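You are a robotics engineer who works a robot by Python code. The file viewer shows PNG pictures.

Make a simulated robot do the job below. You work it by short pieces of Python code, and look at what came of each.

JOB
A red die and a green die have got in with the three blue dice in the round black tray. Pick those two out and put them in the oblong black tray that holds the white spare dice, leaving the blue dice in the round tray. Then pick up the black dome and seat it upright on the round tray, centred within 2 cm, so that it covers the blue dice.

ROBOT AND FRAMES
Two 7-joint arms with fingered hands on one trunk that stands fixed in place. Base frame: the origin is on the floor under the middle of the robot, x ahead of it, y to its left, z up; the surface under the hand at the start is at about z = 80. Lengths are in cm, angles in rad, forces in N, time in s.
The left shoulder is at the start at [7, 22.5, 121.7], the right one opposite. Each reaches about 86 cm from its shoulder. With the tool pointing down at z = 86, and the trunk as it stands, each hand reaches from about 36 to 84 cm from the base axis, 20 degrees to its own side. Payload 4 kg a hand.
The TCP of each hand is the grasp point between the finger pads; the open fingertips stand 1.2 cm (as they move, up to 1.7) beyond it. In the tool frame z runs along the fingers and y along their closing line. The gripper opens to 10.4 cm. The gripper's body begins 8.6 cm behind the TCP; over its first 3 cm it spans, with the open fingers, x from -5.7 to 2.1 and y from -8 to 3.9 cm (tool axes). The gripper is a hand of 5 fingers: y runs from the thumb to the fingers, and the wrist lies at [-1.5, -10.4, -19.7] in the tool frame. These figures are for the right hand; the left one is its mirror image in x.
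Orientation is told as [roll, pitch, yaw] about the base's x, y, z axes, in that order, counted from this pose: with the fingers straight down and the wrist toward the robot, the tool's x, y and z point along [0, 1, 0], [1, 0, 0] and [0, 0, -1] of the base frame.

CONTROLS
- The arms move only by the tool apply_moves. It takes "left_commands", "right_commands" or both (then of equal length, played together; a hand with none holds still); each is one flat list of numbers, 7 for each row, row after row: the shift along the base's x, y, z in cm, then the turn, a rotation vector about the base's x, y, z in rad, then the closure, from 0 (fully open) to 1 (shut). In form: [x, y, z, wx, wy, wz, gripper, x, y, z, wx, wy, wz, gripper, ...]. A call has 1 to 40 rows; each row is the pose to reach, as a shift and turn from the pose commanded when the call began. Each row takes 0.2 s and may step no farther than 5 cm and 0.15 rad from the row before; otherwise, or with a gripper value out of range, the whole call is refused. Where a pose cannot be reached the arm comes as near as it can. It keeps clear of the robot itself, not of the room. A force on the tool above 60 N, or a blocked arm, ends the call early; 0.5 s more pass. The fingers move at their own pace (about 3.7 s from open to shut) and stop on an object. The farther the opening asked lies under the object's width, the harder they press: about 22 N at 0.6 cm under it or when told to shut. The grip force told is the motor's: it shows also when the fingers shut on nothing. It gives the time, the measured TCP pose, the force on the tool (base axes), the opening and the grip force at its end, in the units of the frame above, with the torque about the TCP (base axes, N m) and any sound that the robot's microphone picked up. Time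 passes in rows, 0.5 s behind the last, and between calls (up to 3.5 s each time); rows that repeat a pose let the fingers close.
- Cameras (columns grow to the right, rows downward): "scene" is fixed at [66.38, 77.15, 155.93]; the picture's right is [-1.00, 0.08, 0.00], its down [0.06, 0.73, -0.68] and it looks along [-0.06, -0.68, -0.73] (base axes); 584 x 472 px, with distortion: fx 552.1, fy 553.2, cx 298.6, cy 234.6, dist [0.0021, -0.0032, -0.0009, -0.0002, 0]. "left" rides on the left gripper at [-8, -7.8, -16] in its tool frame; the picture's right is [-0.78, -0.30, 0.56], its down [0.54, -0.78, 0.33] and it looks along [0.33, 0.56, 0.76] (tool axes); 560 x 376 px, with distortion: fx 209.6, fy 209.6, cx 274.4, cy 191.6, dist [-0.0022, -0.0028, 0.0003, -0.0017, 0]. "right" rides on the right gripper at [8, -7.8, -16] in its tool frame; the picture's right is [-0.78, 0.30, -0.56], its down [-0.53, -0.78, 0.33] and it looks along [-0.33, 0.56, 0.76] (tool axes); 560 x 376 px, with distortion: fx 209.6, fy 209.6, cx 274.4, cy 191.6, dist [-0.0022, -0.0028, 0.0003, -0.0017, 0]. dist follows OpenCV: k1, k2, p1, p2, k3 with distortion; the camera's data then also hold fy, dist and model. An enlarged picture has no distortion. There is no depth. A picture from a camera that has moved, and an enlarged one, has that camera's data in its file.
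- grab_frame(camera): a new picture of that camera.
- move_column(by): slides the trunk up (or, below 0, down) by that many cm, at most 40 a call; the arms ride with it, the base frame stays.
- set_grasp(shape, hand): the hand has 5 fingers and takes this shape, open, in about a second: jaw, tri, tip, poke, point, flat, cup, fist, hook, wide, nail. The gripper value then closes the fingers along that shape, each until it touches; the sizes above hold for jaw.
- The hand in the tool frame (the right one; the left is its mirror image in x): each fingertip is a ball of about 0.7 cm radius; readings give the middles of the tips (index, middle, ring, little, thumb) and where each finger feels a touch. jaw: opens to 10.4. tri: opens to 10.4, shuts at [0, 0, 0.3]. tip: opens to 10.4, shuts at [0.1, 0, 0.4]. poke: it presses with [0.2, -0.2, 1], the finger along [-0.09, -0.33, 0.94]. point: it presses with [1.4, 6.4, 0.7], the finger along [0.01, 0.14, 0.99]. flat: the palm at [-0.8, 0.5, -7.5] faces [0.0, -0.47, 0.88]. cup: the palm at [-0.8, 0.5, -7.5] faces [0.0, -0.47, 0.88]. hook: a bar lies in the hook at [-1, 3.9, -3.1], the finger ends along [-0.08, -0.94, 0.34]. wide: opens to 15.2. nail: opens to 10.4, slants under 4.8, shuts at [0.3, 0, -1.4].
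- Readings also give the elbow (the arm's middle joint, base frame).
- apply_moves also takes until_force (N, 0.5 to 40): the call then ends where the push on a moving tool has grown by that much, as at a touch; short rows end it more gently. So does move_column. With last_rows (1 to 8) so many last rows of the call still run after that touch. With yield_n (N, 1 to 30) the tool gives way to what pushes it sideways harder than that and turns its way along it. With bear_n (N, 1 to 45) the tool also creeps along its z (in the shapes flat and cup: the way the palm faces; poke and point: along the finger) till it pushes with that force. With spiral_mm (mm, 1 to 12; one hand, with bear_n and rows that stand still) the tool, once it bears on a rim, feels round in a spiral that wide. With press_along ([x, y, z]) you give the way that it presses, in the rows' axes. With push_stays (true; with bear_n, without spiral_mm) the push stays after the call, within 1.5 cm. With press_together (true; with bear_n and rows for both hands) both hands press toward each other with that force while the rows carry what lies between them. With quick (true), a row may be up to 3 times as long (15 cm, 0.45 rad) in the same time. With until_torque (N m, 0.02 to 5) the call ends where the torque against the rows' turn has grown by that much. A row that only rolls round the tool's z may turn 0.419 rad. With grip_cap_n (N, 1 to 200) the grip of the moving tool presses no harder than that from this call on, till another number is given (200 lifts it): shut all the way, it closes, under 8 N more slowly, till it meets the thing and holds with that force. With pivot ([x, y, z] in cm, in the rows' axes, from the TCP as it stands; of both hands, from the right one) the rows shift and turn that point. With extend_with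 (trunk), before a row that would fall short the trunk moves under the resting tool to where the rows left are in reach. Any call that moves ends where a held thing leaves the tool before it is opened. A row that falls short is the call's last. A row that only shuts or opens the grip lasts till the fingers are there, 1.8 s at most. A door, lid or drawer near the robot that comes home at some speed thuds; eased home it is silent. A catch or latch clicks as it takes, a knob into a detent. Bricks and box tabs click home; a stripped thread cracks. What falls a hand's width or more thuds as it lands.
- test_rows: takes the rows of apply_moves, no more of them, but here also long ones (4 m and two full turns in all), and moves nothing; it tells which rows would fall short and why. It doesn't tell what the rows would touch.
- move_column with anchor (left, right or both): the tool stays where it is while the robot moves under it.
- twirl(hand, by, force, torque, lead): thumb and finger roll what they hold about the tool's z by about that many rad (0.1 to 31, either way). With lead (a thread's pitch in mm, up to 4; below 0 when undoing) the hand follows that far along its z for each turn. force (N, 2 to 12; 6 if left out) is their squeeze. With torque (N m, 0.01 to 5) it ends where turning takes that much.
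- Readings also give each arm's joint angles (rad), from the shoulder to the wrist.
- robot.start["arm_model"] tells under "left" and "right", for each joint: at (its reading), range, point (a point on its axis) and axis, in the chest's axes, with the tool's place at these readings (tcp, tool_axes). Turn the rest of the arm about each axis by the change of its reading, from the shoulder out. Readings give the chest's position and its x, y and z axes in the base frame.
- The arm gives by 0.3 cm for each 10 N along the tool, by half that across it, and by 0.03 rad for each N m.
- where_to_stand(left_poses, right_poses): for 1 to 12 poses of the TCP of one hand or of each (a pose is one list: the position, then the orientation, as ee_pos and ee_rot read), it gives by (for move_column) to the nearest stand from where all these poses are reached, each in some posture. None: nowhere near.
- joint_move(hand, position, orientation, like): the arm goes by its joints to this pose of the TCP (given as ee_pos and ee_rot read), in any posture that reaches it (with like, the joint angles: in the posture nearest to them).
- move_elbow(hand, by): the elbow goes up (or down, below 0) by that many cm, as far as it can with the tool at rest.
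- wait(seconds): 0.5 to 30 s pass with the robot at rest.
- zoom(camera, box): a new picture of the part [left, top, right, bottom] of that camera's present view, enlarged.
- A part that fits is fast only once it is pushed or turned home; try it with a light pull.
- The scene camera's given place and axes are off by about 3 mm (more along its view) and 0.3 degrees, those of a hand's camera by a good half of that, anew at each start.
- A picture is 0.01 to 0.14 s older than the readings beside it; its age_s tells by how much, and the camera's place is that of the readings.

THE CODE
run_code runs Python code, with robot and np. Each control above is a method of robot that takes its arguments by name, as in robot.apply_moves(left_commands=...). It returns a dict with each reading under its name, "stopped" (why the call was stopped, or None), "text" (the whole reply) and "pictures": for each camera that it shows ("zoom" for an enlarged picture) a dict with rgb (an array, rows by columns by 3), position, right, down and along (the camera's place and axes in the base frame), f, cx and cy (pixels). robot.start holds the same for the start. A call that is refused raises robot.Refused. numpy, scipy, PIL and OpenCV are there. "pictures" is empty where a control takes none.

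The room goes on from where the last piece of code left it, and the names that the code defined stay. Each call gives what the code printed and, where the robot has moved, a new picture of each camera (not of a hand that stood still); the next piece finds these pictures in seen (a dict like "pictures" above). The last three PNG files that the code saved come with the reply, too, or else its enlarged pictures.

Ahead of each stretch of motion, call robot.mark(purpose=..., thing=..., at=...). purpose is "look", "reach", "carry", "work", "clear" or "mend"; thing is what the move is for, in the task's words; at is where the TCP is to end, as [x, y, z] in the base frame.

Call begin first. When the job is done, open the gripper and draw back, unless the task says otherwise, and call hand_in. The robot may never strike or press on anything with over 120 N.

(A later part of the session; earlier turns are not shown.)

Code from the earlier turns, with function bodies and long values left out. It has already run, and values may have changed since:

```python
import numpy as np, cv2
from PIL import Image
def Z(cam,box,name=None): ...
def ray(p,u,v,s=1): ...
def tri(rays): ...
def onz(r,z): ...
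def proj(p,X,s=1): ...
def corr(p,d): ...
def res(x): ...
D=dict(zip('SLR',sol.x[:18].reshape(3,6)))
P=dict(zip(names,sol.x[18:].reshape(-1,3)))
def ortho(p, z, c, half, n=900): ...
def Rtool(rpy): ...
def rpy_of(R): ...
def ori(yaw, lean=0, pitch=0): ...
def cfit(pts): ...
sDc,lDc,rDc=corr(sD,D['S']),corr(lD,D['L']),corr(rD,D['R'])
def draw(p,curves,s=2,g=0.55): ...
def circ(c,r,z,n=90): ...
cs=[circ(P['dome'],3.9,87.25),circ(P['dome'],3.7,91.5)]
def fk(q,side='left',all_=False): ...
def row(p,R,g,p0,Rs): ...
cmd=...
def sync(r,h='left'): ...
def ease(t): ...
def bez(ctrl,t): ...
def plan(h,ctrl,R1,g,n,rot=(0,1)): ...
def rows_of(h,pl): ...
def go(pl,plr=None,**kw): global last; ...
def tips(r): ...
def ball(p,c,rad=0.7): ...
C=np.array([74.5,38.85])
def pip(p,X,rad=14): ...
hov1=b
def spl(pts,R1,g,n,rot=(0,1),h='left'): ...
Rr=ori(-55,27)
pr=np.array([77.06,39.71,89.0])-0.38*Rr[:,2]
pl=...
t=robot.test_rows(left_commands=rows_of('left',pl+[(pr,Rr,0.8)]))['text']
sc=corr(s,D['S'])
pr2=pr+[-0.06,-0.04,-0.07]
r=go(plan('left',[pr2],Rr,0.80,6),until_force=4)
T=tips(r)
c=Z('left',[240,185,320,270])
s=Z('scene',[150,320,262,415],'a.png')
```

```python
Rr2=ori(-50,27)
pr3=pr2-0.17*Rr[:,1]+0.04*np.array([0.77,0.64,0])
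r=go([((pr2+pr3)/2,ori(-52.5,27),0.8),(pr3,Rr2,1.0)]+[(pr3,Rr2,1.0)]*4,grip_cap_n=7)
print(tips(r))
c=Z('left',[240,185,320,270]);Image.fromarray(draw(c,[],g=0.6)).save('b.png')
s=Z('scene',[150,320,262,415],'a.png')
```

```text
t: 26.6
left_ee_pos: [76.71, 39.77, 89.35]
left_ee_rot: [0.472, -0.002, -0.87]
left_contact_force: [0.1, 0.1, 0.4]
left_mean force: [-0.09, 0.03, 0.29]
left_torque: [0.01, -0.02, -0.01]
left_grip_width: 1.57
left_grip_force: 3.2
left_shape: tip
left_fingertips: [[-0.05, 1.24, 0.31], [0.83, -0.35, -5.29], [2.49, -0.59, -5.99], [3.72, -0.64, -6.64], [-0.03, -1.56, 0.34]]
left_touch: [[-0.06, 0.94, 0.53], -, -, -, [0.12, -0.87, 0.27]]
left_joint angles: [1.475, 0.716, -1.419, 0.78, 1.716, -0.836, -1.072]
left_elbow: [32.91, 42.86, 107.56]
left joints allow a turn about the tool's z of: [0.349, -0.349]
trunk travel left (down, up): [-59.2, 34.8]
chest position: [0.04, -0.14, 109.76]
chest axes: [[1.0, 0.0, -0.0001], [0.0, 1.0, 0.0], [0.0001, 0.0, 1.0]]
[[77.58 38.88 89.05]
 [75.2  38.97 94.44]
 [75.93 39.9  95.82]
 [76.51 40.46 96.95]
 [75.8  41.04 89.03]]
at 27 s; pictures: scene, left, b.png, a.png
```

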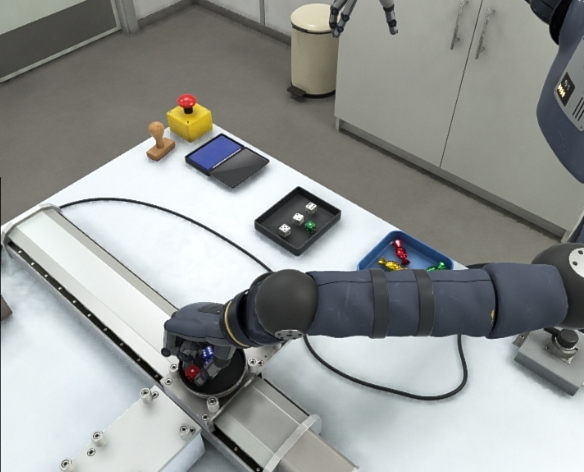

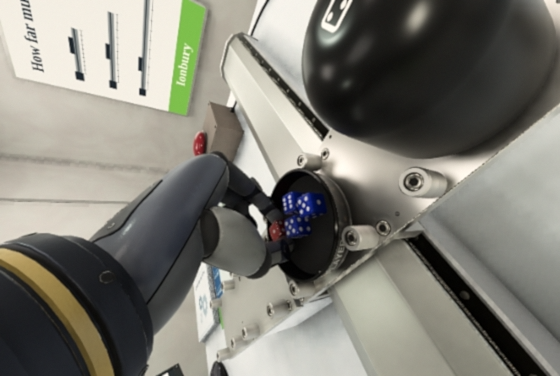

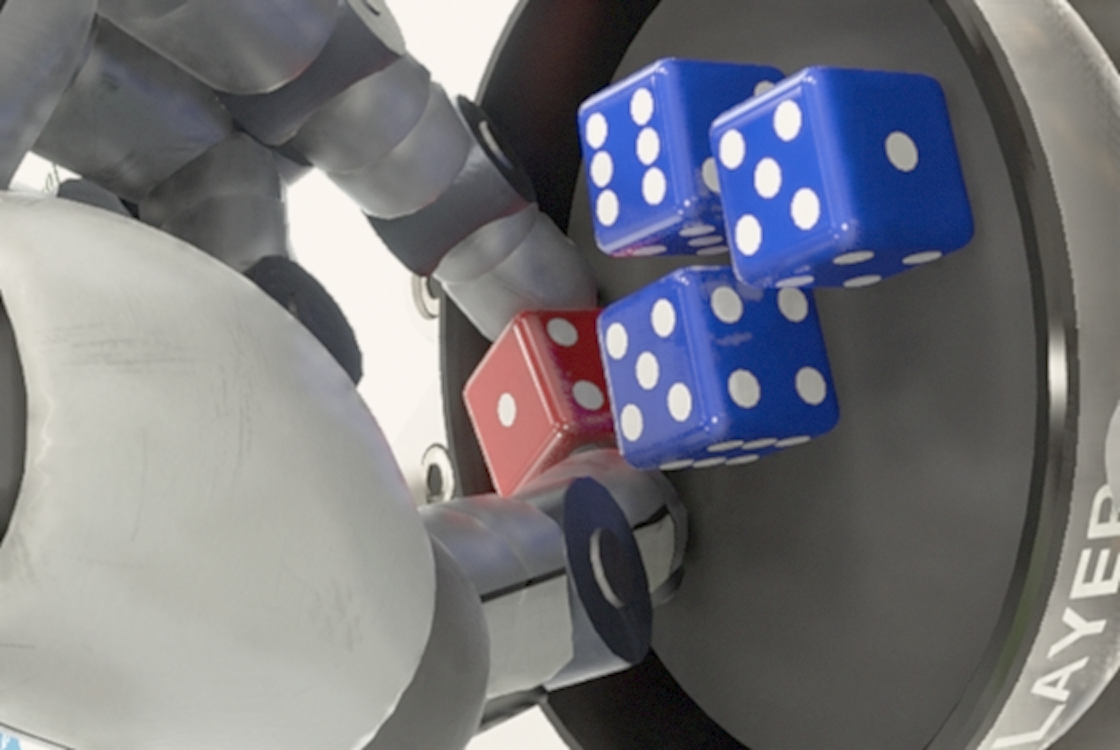

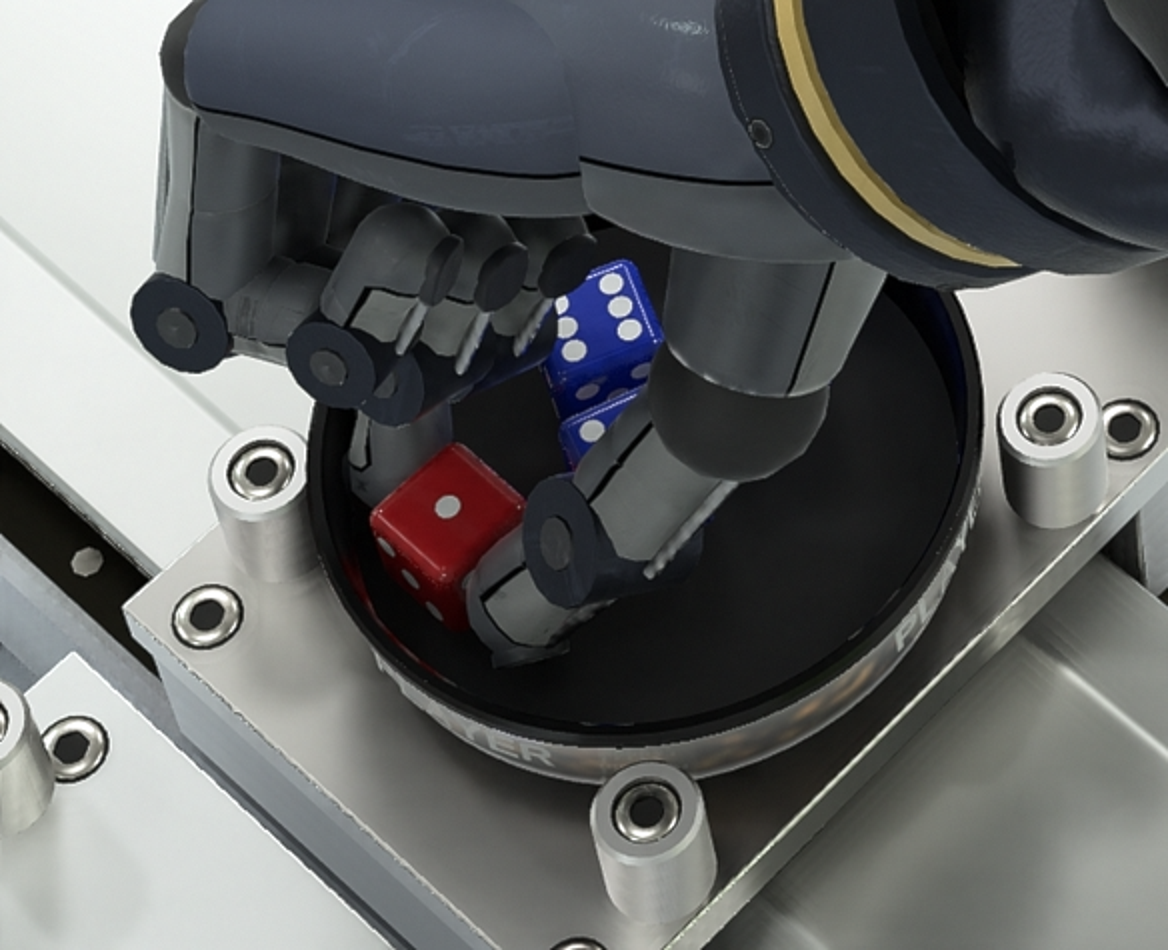

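```python
Rp=ori(25,27)
pp=np.array([62.4,2.85,0])-np.r_[0.35*np.array([np.cos(np.radians(115)),np.sin(np.radians(115))]),0];pp[2]=81.62
pl=spl([[pr3[0]-0.1,pr3[1],92.3],[75.5,36.5,96.8],[72.3,28,98.5],[67,14,94.5],[pp[0]+0.4,pp[1]+1.2,88.3],[pp[0],pp[1],84.6]],Rp,1.0,22,rot=(0.22,0.9))
t=robot.test_rows(left_commands=rows_of('left',pl+[(pp,Rp,1.0)]))['text'];print(t,pp)
if t.startswith('every'):
    robot.mark(purpose='carry',thing='red die',at=list(map(float,pp)))
    r=go(pl);T=tips(r);print(T)
    c=Z('left',[220,170,360,290]);Image.fromarray(draw(c,[circ(P[k],0.1,P[k][2],12) for k in('w2','w5','w6')]+[circ((T[0]+T[4])/2,0.8,80.33,30)],g=0.7)).save('b.png')
    s=Z('scene',[240,170,360,270],'a.png')
```

```text
every row is in reach
left fingertips at the last pose, as now bent (base frame): [[63.6, 3.2, 81.2], [62.9, 0.9, 86.7], [62.1, 1.9, 88.1], [61.7, 2.5, 89.2], [61.1, 2.1, 81.3]] [62.55  2.53 81.62]
t: 31.6
left_ee_pos: [62.53, 2.39, 84.45]
left_ee_rot: [0.471, 0.0, 0.433]
left_contact_force: [0.0, -0.2, 0.2]
left_torque: [0.04, 0.02, -0.02]
left_grip_width: 1.25
left_grip_force: 2.9
left_shape: tip
left_fingertips: [[-0.05, 1.24, 0.31], [0.8, -0.32, -5.49], [2.46, -0.62, -6.17], [3.61, -0.74, -6.85], [-0.03, -1.56, 0.34]]
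left_touch: [[-0.1, 0.78, 0.36], -, -, -, [-0.06, -0.81, 0.29]]
left_joint angles: [1.492, -0.106, -1.688, 0.949, 0.871, -1.792, 1.304]
left_elbow: [39.33, 17.19, 107.25]
left joints allow a turn about the tool's z of: [1.92, -0.349]
trunk travel left (down, up): [-59.2, 34.8]
chest position: [0.13, -0.11, 109.72]
chest axes: [[1.0, 0.0, -0.0002], [0.0, 1.0, 0.0001], [0.0002, -0.0001, 1.0]]
[[63.62  3.   84.15]
 [62.99  0.64 89.71]
 [62.22  1.58 91.06]
 [61.81  2.18 92.19]
 [61.06  1.85 84.13]]
at 32 s; pictures: scene, left, b.png, a.png
```

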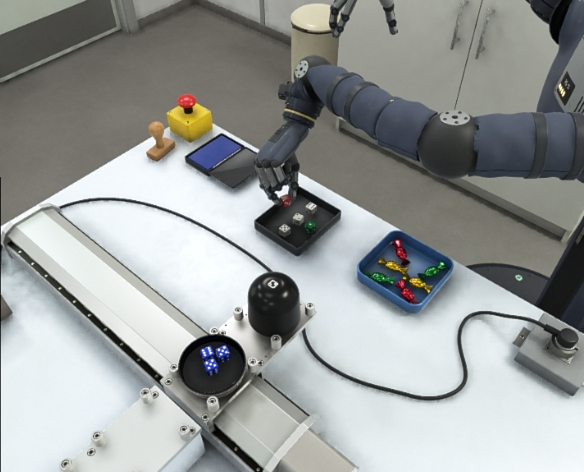

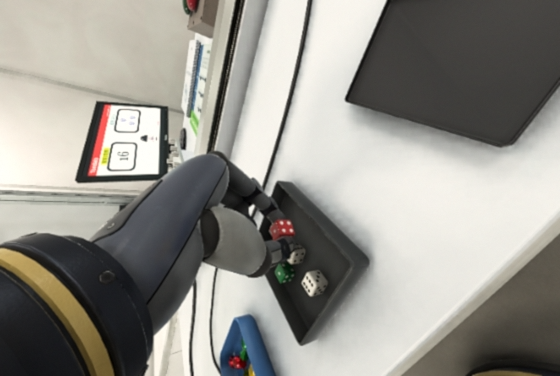

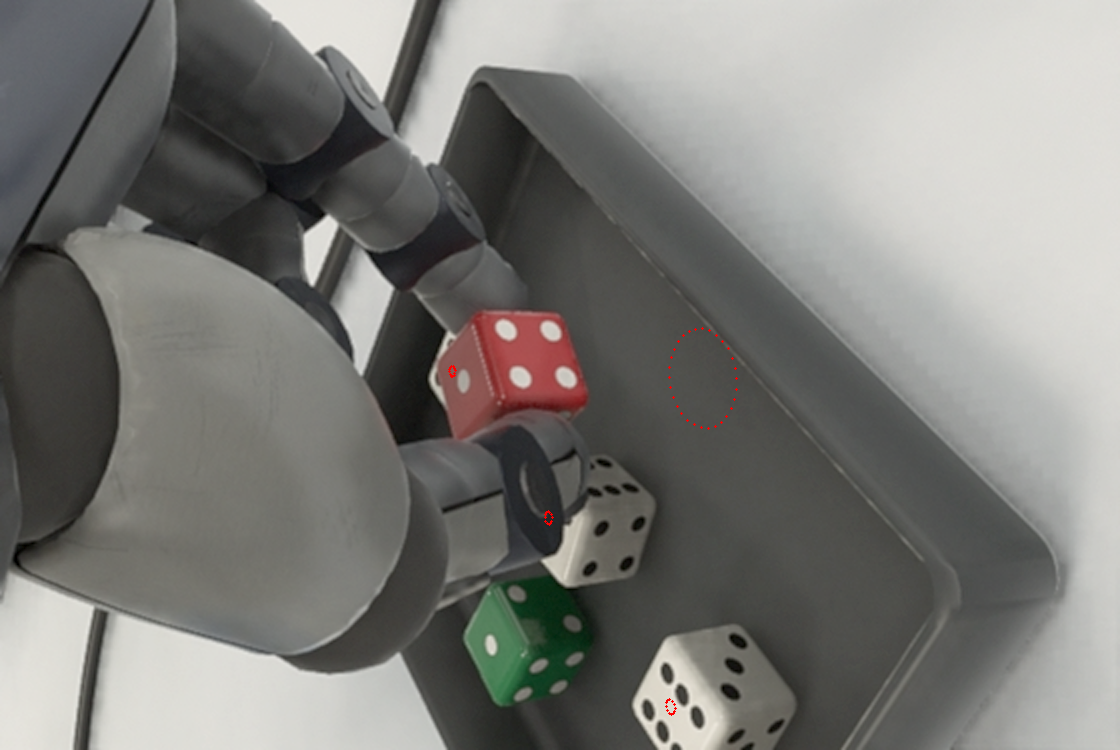

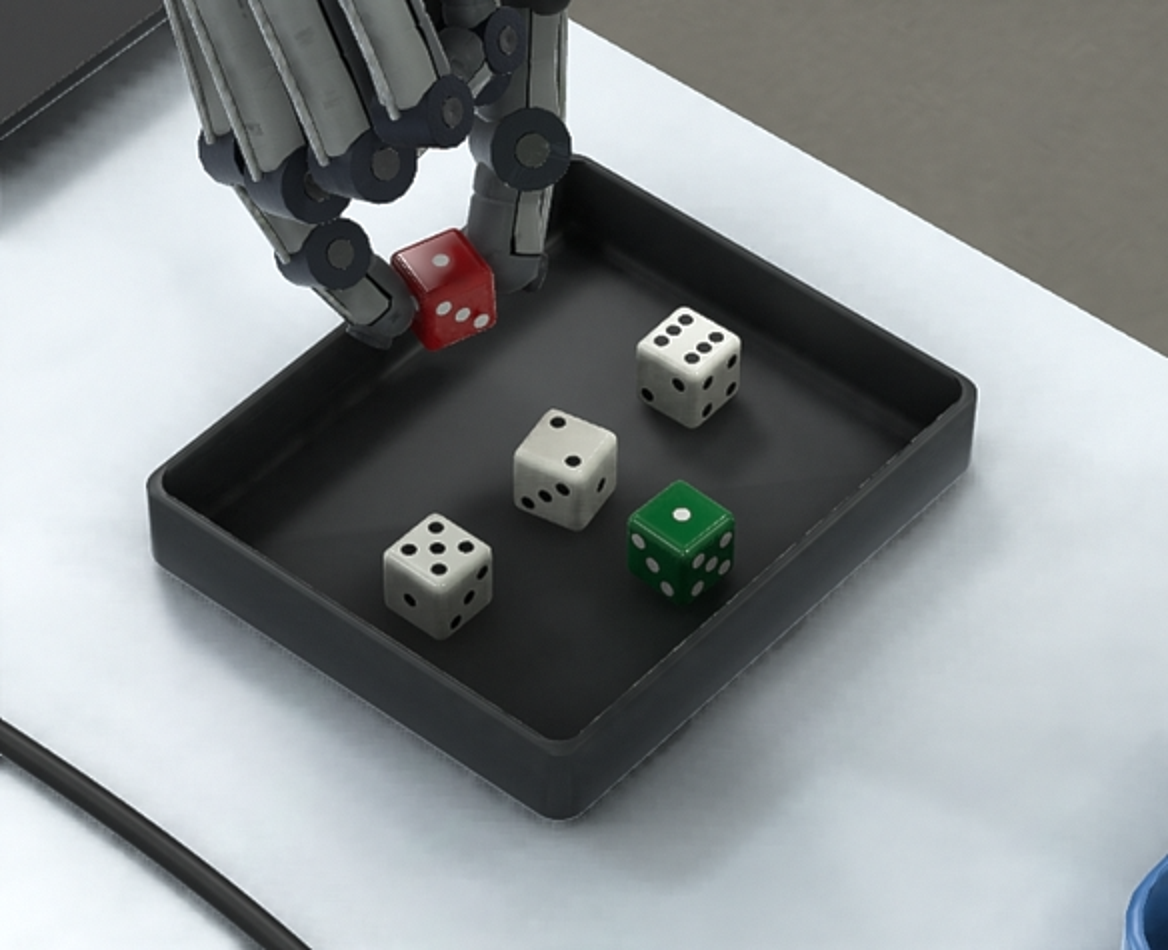

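```python
pp2=pp+[-0.28,0.3,0.12]
r=go(plan('left',[[pp2[0],pp2[1],83.5],pp2],Rp,1.0,6),until_force=3)
robot.mark(purpose='clear',thing='red die',at=list(map(float,pp2)))
r=go([(cmd['left'][0],cmd['left'][1],0.77)])
c=Z('left',[220,170,360,290]);Image.fromarray(draw(c,[],g=0.7)).save('b.png')
s=Z('scene',[240,170,360,270],'a.png')
sB=Z('scene',[165,325,262,415]);sBc=corr(sB,D['S'])
for k in('b5','b5mid'):
    print(k,onz(ray(sBc,*pip(sBc,P[k])),89.63),P[k])
Image.fromarray(draw(sBc,[circ(C,4.33,89.4),circ(C,4.55,89.4)],g=0.5)).save('c.png')
```

```text
t: 33.4
left_ee_pos: [62.16, 2.85, 81.72]
left_ee_rot: [0.471, -0.001, 0.437]
left_contact_force: [-0.2, 0.3, -0.1]
left_torque: [0.02, -0.01, 0.0]
left_grip_width: 1.25
left_grip_force: 3.2
left_shape: tip
left_fingertips: [[-0.05, 1.24, 0.31], [0.8, -0.32, -5.49], [2.46, -0.62, -6.17], [3.61, -0.74, -6.85], [-0.03, -1.56, 0.34]]
left_touch: [[-0.11, 0.88, 0.43], -, -, -, [-0.01, -0.83, 0.28]]
left_joint angles: [1.442, -0.099, -1.703, 0.951, 0.843, -1.765, 1.33]
left_elbow: [39.22, 17.08, 105.36]
left joints allow a turn about the tool's z of: [1.92, -0.349]
trunk travel left (down, up): [-59.2, 34.8]
chest position: [0.12, -0.11, 109.72]
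chest axes: [[1.0, 0.0, -0.0001], [0.0, 1.0, 0.0001], [0.0001, -0.0001, 1.0]]
t: 34.9
left_ee_pos: [62.17, 2.84, 81.73]
left_ee_rot: [0.472, 0.0, 0.436]
left_contact_force: [0.5, -0.3, 0.2]
left_mean force: [0.09, -0.18, 0.22]
left_torque: [0.01, -0.02, 0.01]
left_grip_width: 2.34
left_grip_force: 0.1
left_shape: tip
left_fingertips: [[-0.01, 1.87, 0.34], [0.89, -0.43, -5.14], [2.53, -0.63, -5.69], [3.66, -0.68, -6.3], [0.0, -1.98, 0.28]]
left_joint angles: [1.443, -0.099, -1.703, 0.951, 0.843, -1.765, 1.33]
left_elbow: [39.22, 17.08, 105.36]
left joints allow a turn about the tool's z of: [1.92, -0.349]
trunk travel left (down, up): [-59.2, 34.8]
chest position: [0.13, -0.11, 109.72]
chest axes: [[1.0, 0.0, -0.0001], [0.0, 1.0, 0.0002], [0.0001, -0.0002, 1.0]]
b5 [73.23 37.16 89.63] [73.08 37.29 89.64]
b5mid [74.8  39.07 89.63] [74.69 39.17 89.63]
at 35 s; pictures: scene, left, b.png, a.png, c.png
```

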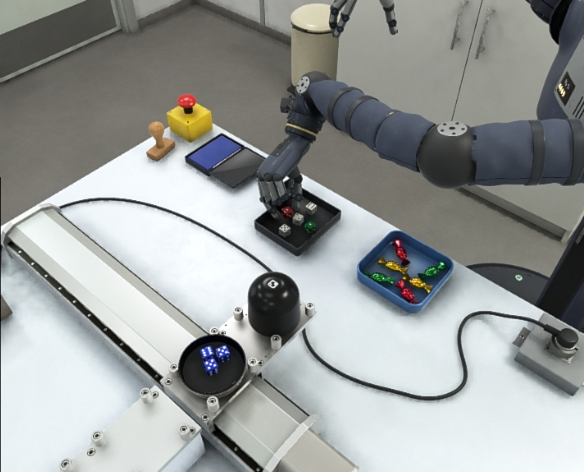

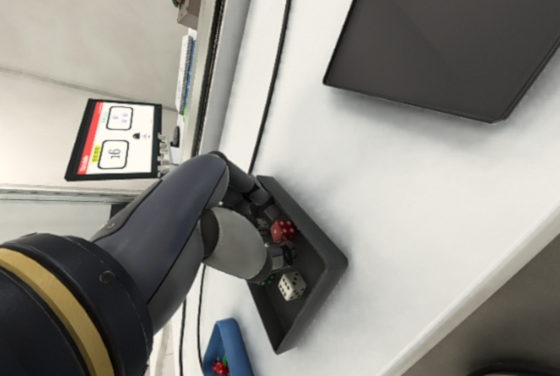

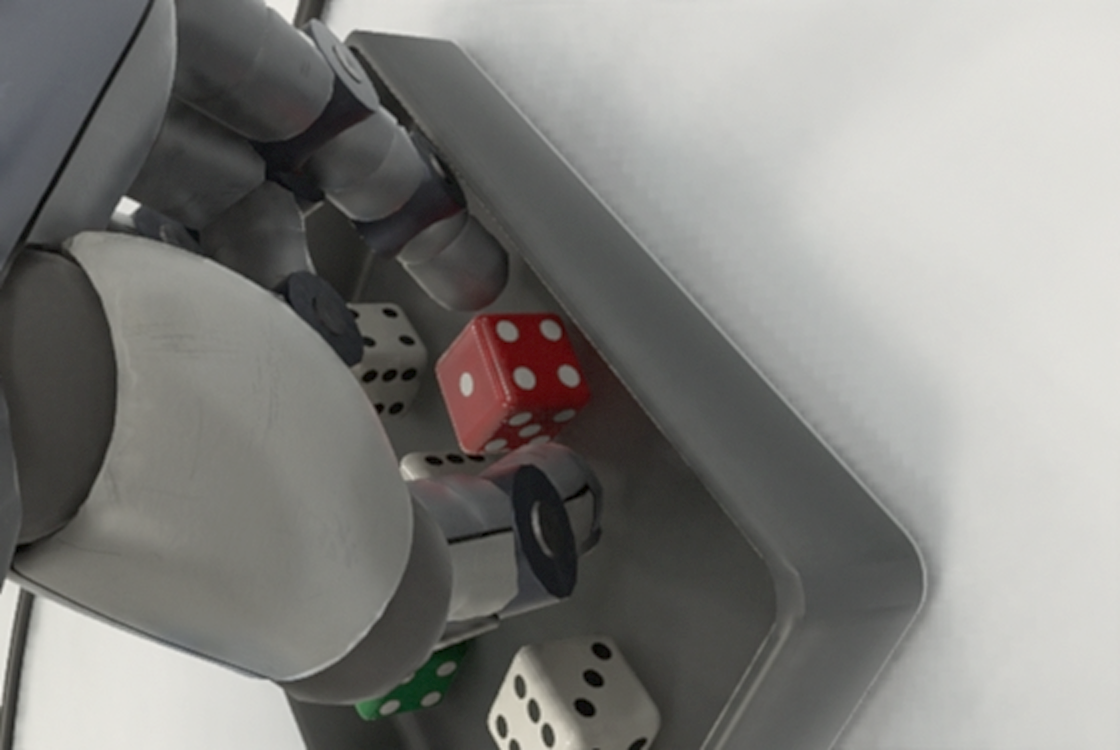

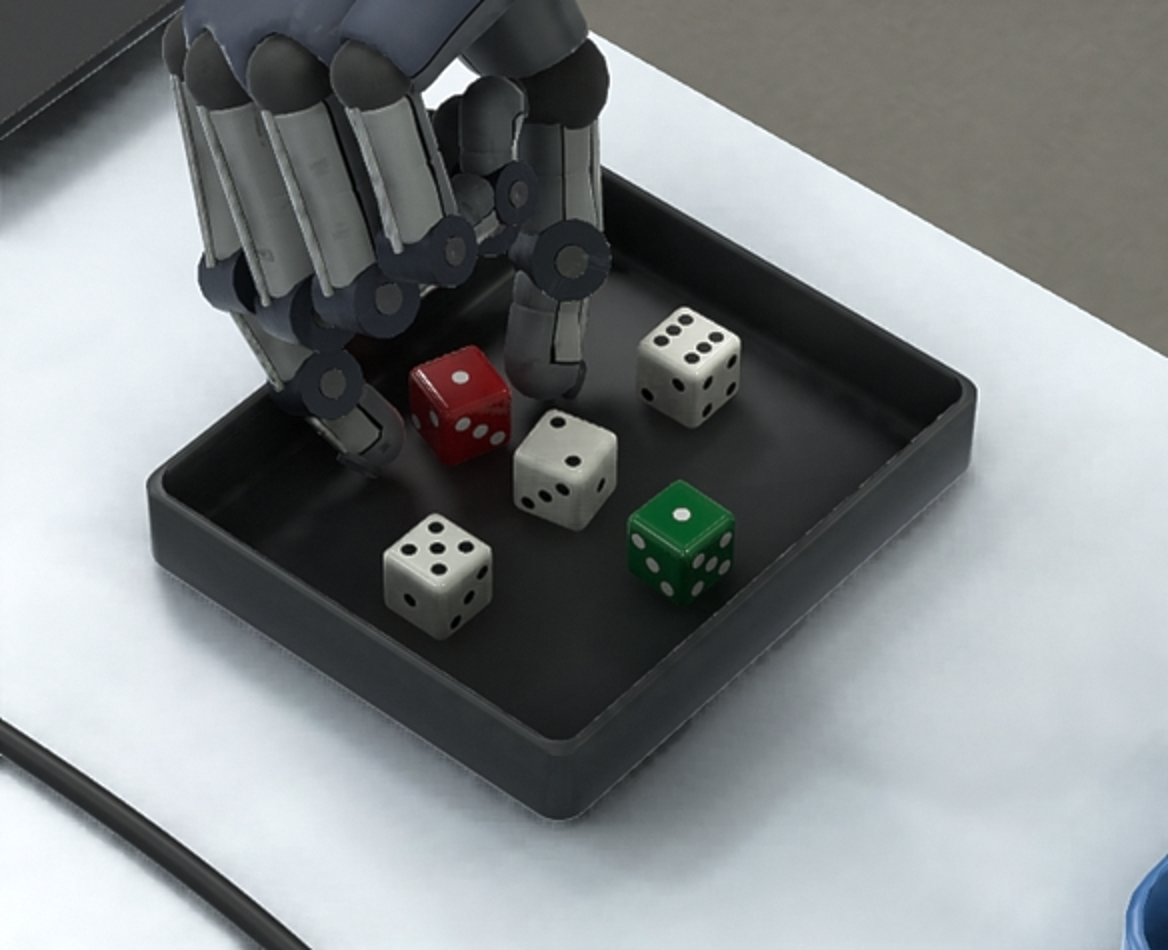

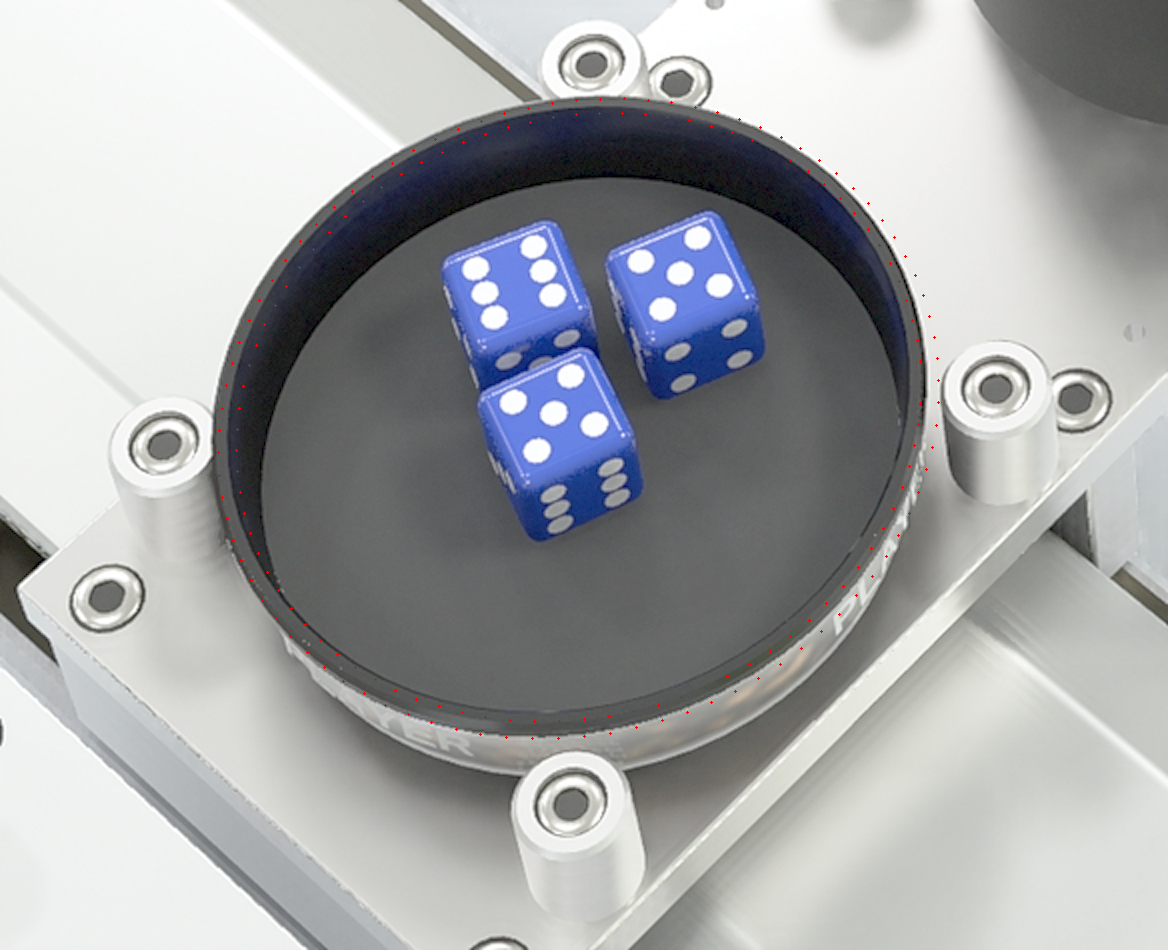

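```python
Rd=ori(22)
pd=np.array([65.89,30.24,91.2])
p0=cmd['left'][0]
pl=spl([[p0[0],p0[1],85],[62.9,8,92],[64.6,20,98.3],[65.7,28.5,98.5],[pd[0],pd[1],97.0]],Rd,lambda t:0.77 if t<0.2 else 0.0,17,rot=(0.2,0.9))
pt=np.array([74.63,38.75,91.8])
t=robot.test_rows(left_commands=rows_of('left',pl+[(pd,Rd,0),(pd+[0,0,4],Rd,0),(pt+[0,0,3.4],Rd,0),(pt,Rd,0)]))['text'];print(t)
if t.startswith('every'):
    robot.mark(purpose='reach',thing='black dome',at=list(map(float,pd)))
    r=go(pl)
    r=robot.set_grasp(shape='tri',hand='left');print(r['left_fingertips'],r['left_ee_pos'],r['left_grip_width']);T=tips(r);print(T)
    c=Z('left',[210,130,420,340]);Image.fromarray(draw(c,cs+[circ(P['dome'],0.1,94.8,12)],g=0.7)).save('b.png')
    s=Z('scene',[200,220,350,360],'a.png')
```

```text
every row is in reach
left fingertips at the last pose, as now bent (base frame): [[76.3, 39.5, 91.4], [73.8, 39.5, 96.9], [73.1, 40.9, 97.5], [72.5, 42.0, 98.1], [72.7, 38.0, 91.5]]
t: 38.8
left_ee_pos: [65.82, 30.28, 97.01]
left_ee_rot: [-0.003, -0.004, 0.382]
left_contact_force: [0.2, -0.7, -0.7]
left_torque: [0.02, -0.02, -0.02]
left_grip_width: 9.72
left_grip_force: 0.0
left_shape: tip
left_fingertips: [[0.07, 5.7, 0.33], [0.93, -0.43, -4.69], [2.43, -0.78, -5.48], [3.54, -0.77, -6.22], [0.06, -5.91, 0.21]]
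left_joint angles: [1.59, 0.831, -1.384, 1.517, 1.012, -1.443, 1.049]
left_elbow: [30.58, 45.27, 110.35]
left joints allow a turn about the tool's z of: [1.92, -1.745]
trunk travel left (down, up): [-59.2, 34.8]
chest position: [0.16, 0.05, 109.67]
chest axes: [[1.0, 0.0, -0.0001], [0.0, 1.0, 0.0], [0.0001, 0.0, 1.0]]
[[-0.87, 5.9, 0.28], [0.87, 5.3, 0.44], [2.43, -0.78, -5.48], [3.54, -0.77, -6.22], [0.05, -6.02, 0.2]] [65.83, 30.25, 97.0] 9.91
[[ 71.63  31.64  96.75]
 [ 70.43  33.03  96.58]
 [ 64.17  32.22 102.47]
 [ 63.77  33.26 103.21]
 [ 60.23  28.05  96.78]]
at 40 s; pictures: scene, left, b.png, a.png
```

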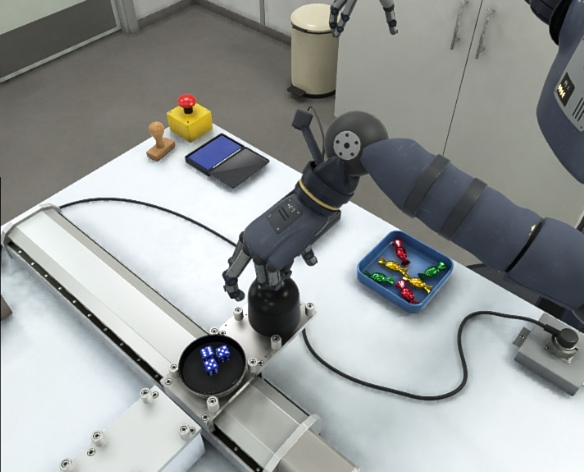

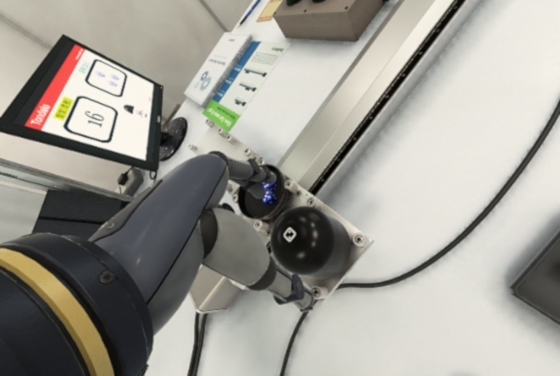

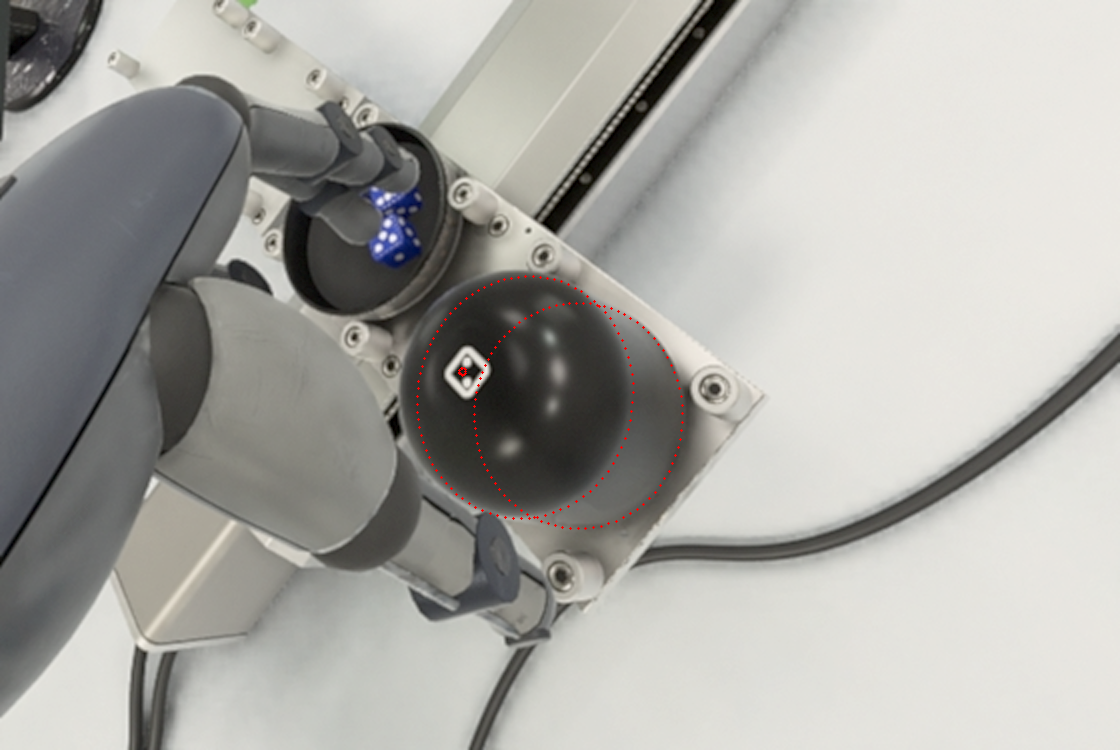

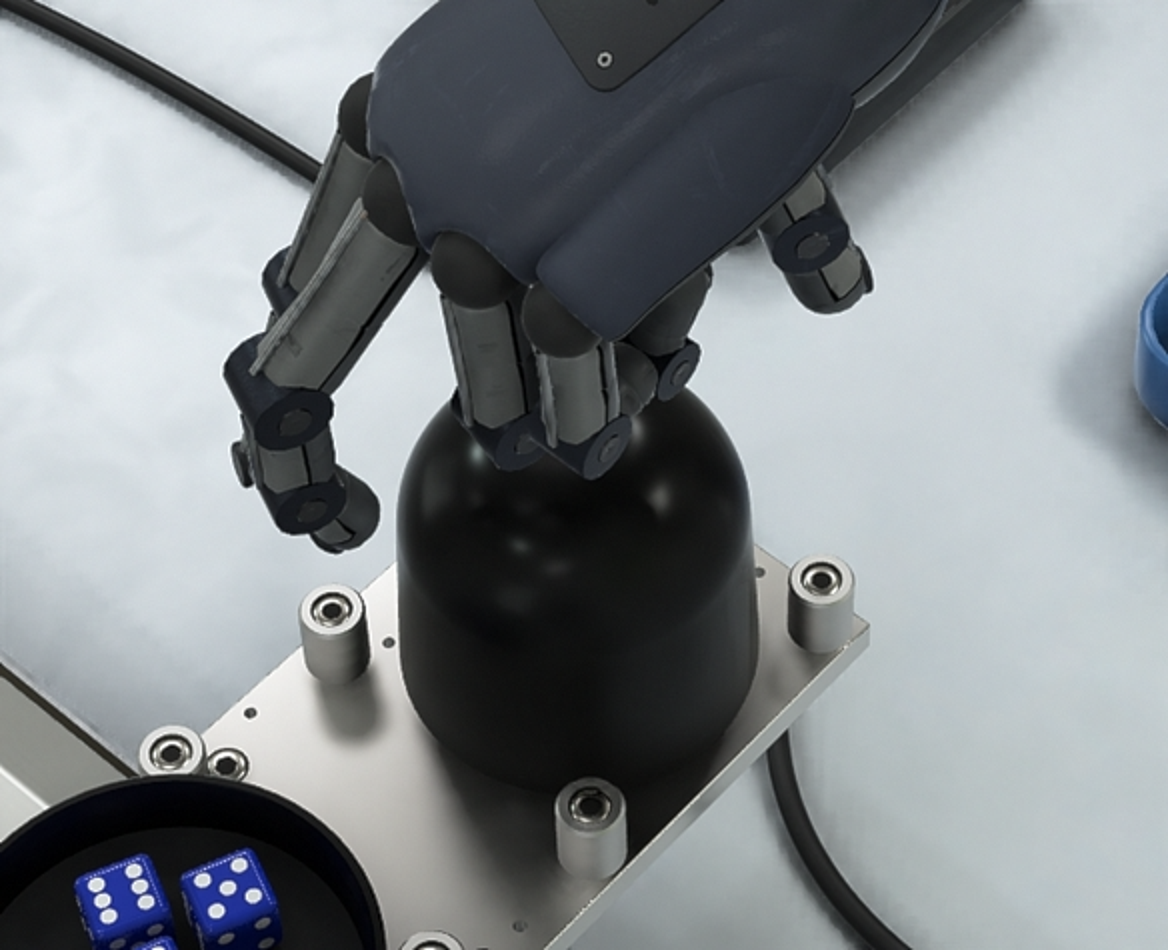

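```python
sc=corr(s,D['S']);Rn=Rtool(r['left_ee_rot']);pn=np.array(r['left_ee_pos'])+[0.12,0,0.05]
def ontool(p,uv,x):
    o,d=ray(p,*uv,2);o=Rn.T@(o-pn);d=Rn.T@d;return o+d*(x-o[0])/d[0]
print('mid DIP',ontool(sc,(313,510),1.7),'mid PIP',ontool(sc,(296,423),1.9))
for x in(3.3,3.6):print('ring PIP',ontool(sc,(522,441),x))
for x in(4.6,5.0,5.4):print('little PIP',ontool(sc,(608,446),x),'DIP',ontool(sc,(680,370),x))
rr=robot.grab_frame(camera='right')['pictures']['right'];print(proj(rr,pn))
# dome profile
prof=[circ(P['dome'],3.7*np.cos(a),91.8+3.0*np.sin(a)) for a in np.radians([20,40,60])]
Image.fromarray(draw(sDc,prof)).save('b.png')
```

```text
mid DIP [ 1.7   5.97 -0.82] mid PIP [ 1.9   6.15 -3.85]
ring PIP [ 3.3   2.26 -2.72]
ring PIP [ 3.6   2.38 -3.14]
little PIP [ 4.6   1.08 -3.41] DIP [ 4.6  -0.4  -4.85]
little PIP [ 5.    1.26 -3.99] DIP [ 5.   -0.21 -5.4 ]
little PIP [ 5.4   1.43 -4.56] DIP [ 5.4  -0.02 -5.96]
[[-307.98 -420.44]]
at 40 s; pictures: b.png
```

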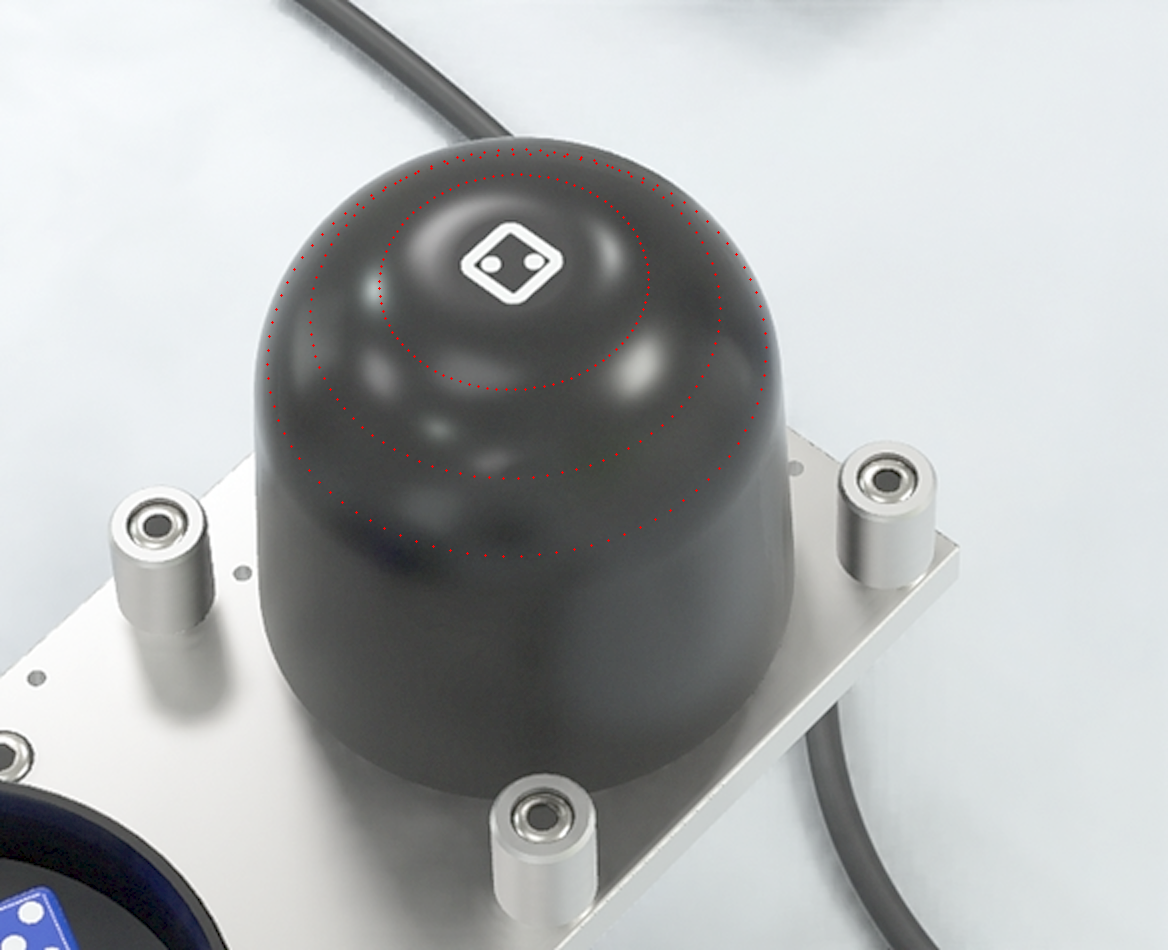

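```python
pd=np.array([65.9,30.24,91.7])
r=go(plan('left',[pd],Rd,0.14,8),until_force=3);T=tips(r);print(T)
c=Z('left',[200,140,400,340]);Image.fromarray(draw(c,cs[:1]+[circ(P['dome'],0.1,94.8,12)],g=0.7)).save('b.png')
s=Z('scene',[210,240,340,360],'a.png')
```

```text
t: 42.3
left_ee_pos: [65.89, 30.28, 91.73]
left_ee_rot: [-0.003, -0.004, 0.382]
left_contact_force: [0.2, -0.1, 1.8]
left_torque: [-0.03, 0.0, -0.02]
left_grip_width: 8.93
left_grip_force: 0.2
left_shape: tri
left_fingertips: [[-0.78, 5.24, 0.38], [0.88, 5.18, 0.4], [2.43, -0.78, -5.48], [3.54, -0.77, -6.22], [0.05, -5.3, 0.35]]
left_joint angles: [1.511, 0.843, -1.431, 1.534, 0.956, -1.354, 1.105]
left_elbow: [30.28, 45.79, 108.42]
left joints allow a turn about the tool's z of: [1.92, -1.745]
trunk travel left (down, up): [-59.2, 34.8]
chest position: [0.17, 0.05, 109.68]
chest axes: [[1.0, 0.0, -0.0002], [0.0, 1.0, 0.0], [0.0002, 0.0, 1.0]]
[[71.04 31.51 91.37]
 [70.37 33.03 91.35]
 [64.23 32.25 97.2 ]
 [63.83 33.29 97.94]
 [60.96 28.35 91.36]]
at 42 s; pictures: scene, left, b.png, a.png
```

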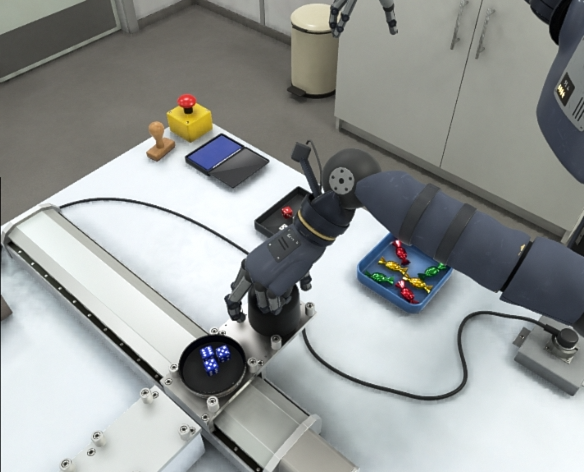

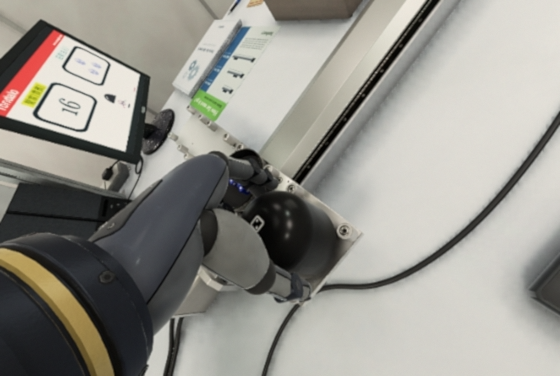

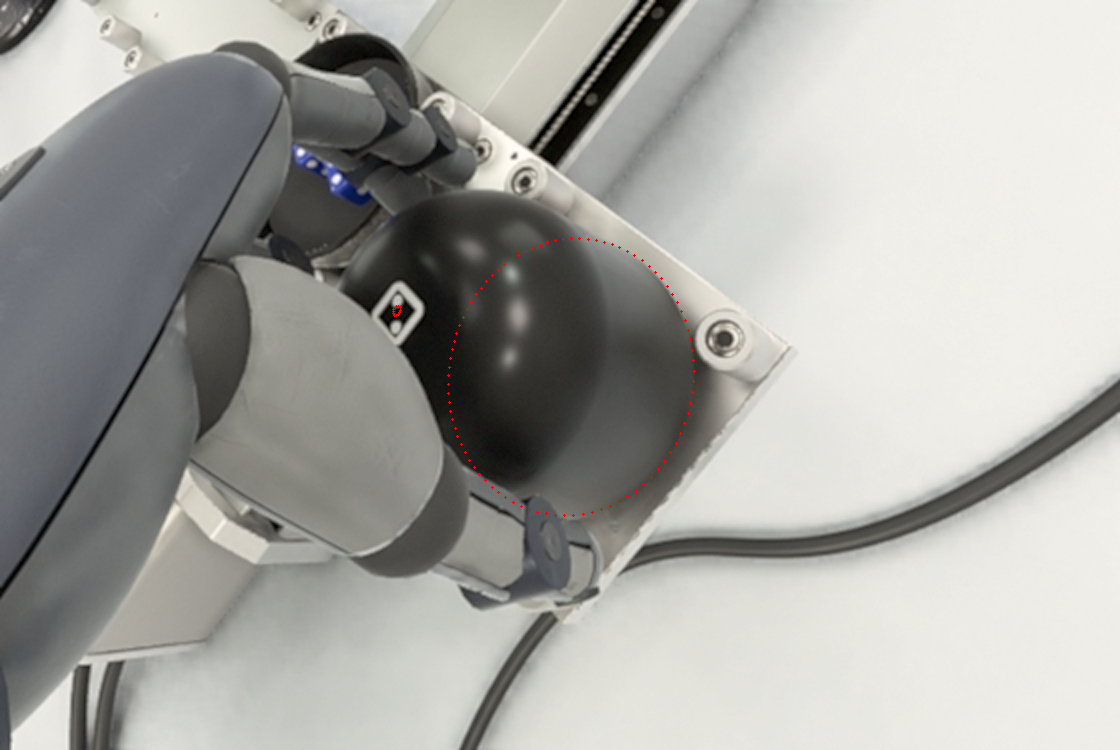

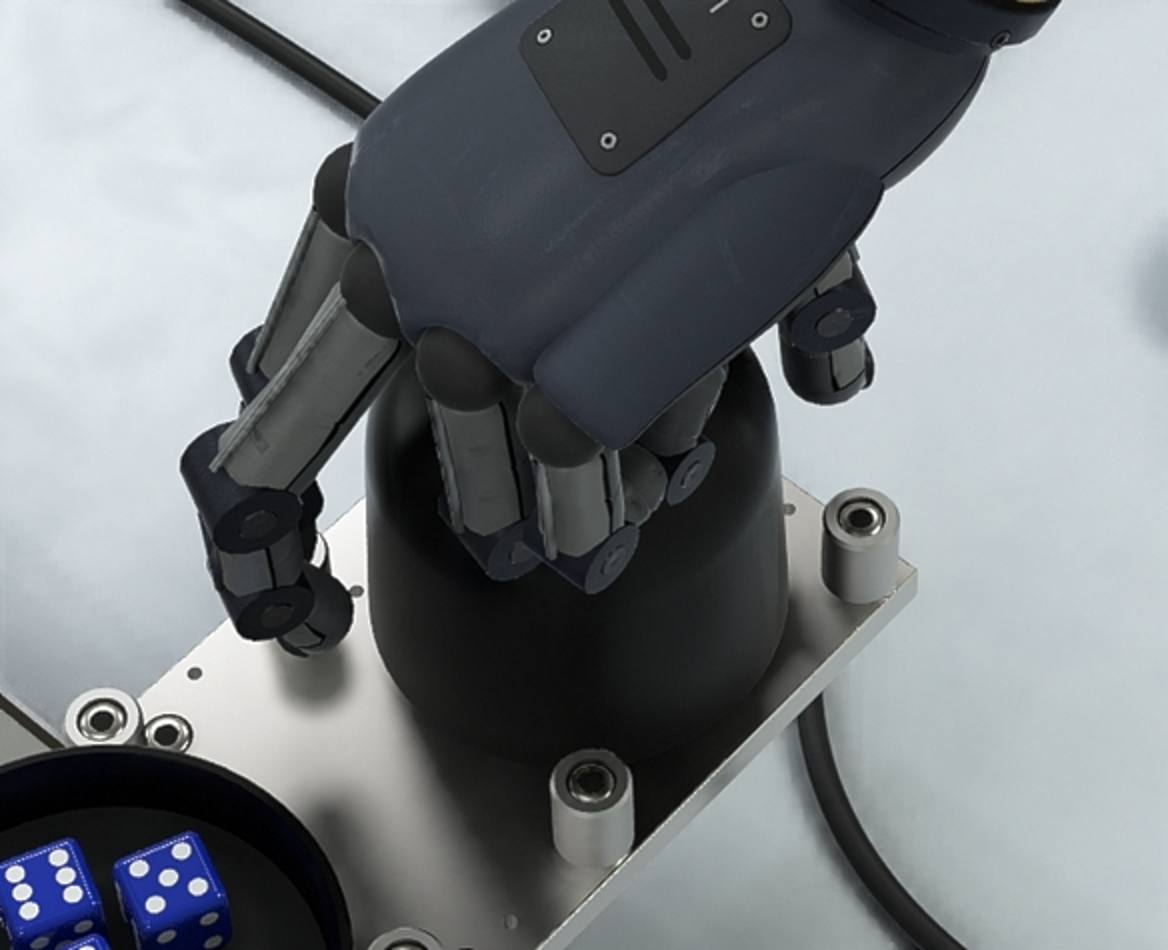

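```python
pd=np.array([65.8,30.21,91.62])
r=go([(pd,Rd,1.0)]*5,grip_cap_n=10);T=tips(r);print(T)
c=Z('left',[200,140,400,340]);Image.fromarray(draw(c,cs[:1]+[circ(P['dome'],0.1,94.8,12)],g=0.7)).save('b.png');cg=c;rg=r
s=Z('scene',[210,240,340,360]);Image.fromarray(draw(corr(s,D['S']),[circ(P['dome'],3.9,87.4)],g=0.6)).save('a.png')
```

```text
t: 43.8
left_ee_pos: [65.69, 30.26, 91.52]
left_ee_rot: [-0.003, -0.004, 0.382]
left_contact_force: [0.2, 0.2, 0.4]
left_mean force: [-0.11, -0.12, -0.01]
left_torque: [-0.01, -0.02, 0.0]
left_grip_width: 6.83
left_grip_force: 10.1
left_shape: tri
left_fingertips: [[-0.87, 4.26, 0.33], [0.93, 4.3, 0.41], [2.53, -0.67, -6.05], [3.6, -0.62, -6.55], [-0.01, -4.11, 0.29]]
left_touch: [[-0.82, 3.83, 0.47], [0.78, 3.75, 0.44], -, -, [-0.03, -3.62, 0.31]]
left_joint angles: [1.51, 0.846, -1.429, 1.539, 0.956, -1.354, 1.108]
left_elbow: [30.19, 46.02, 108.76]
left joints allow a turn about the tool's z of: [1.92, -1.745]
trunk travel left (down, up): [-59.2, 34.8]
chest position: [0.16, 0.04, 109.68]
chest axes: [[1.0, 0.0, -0.0001], [0.0, 1.0, 0.0], [0.0001, 0.0, 1.0]]
[[69.97 31.04 91.21]
 [69.34 32.73 91.12]
 [64.1  32.37 97.56]
 [63.74 33.38 98.06]
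 [61.88 28.72 91.21]]
at 44 s; pictures: scene, left, b.png, a.png
```

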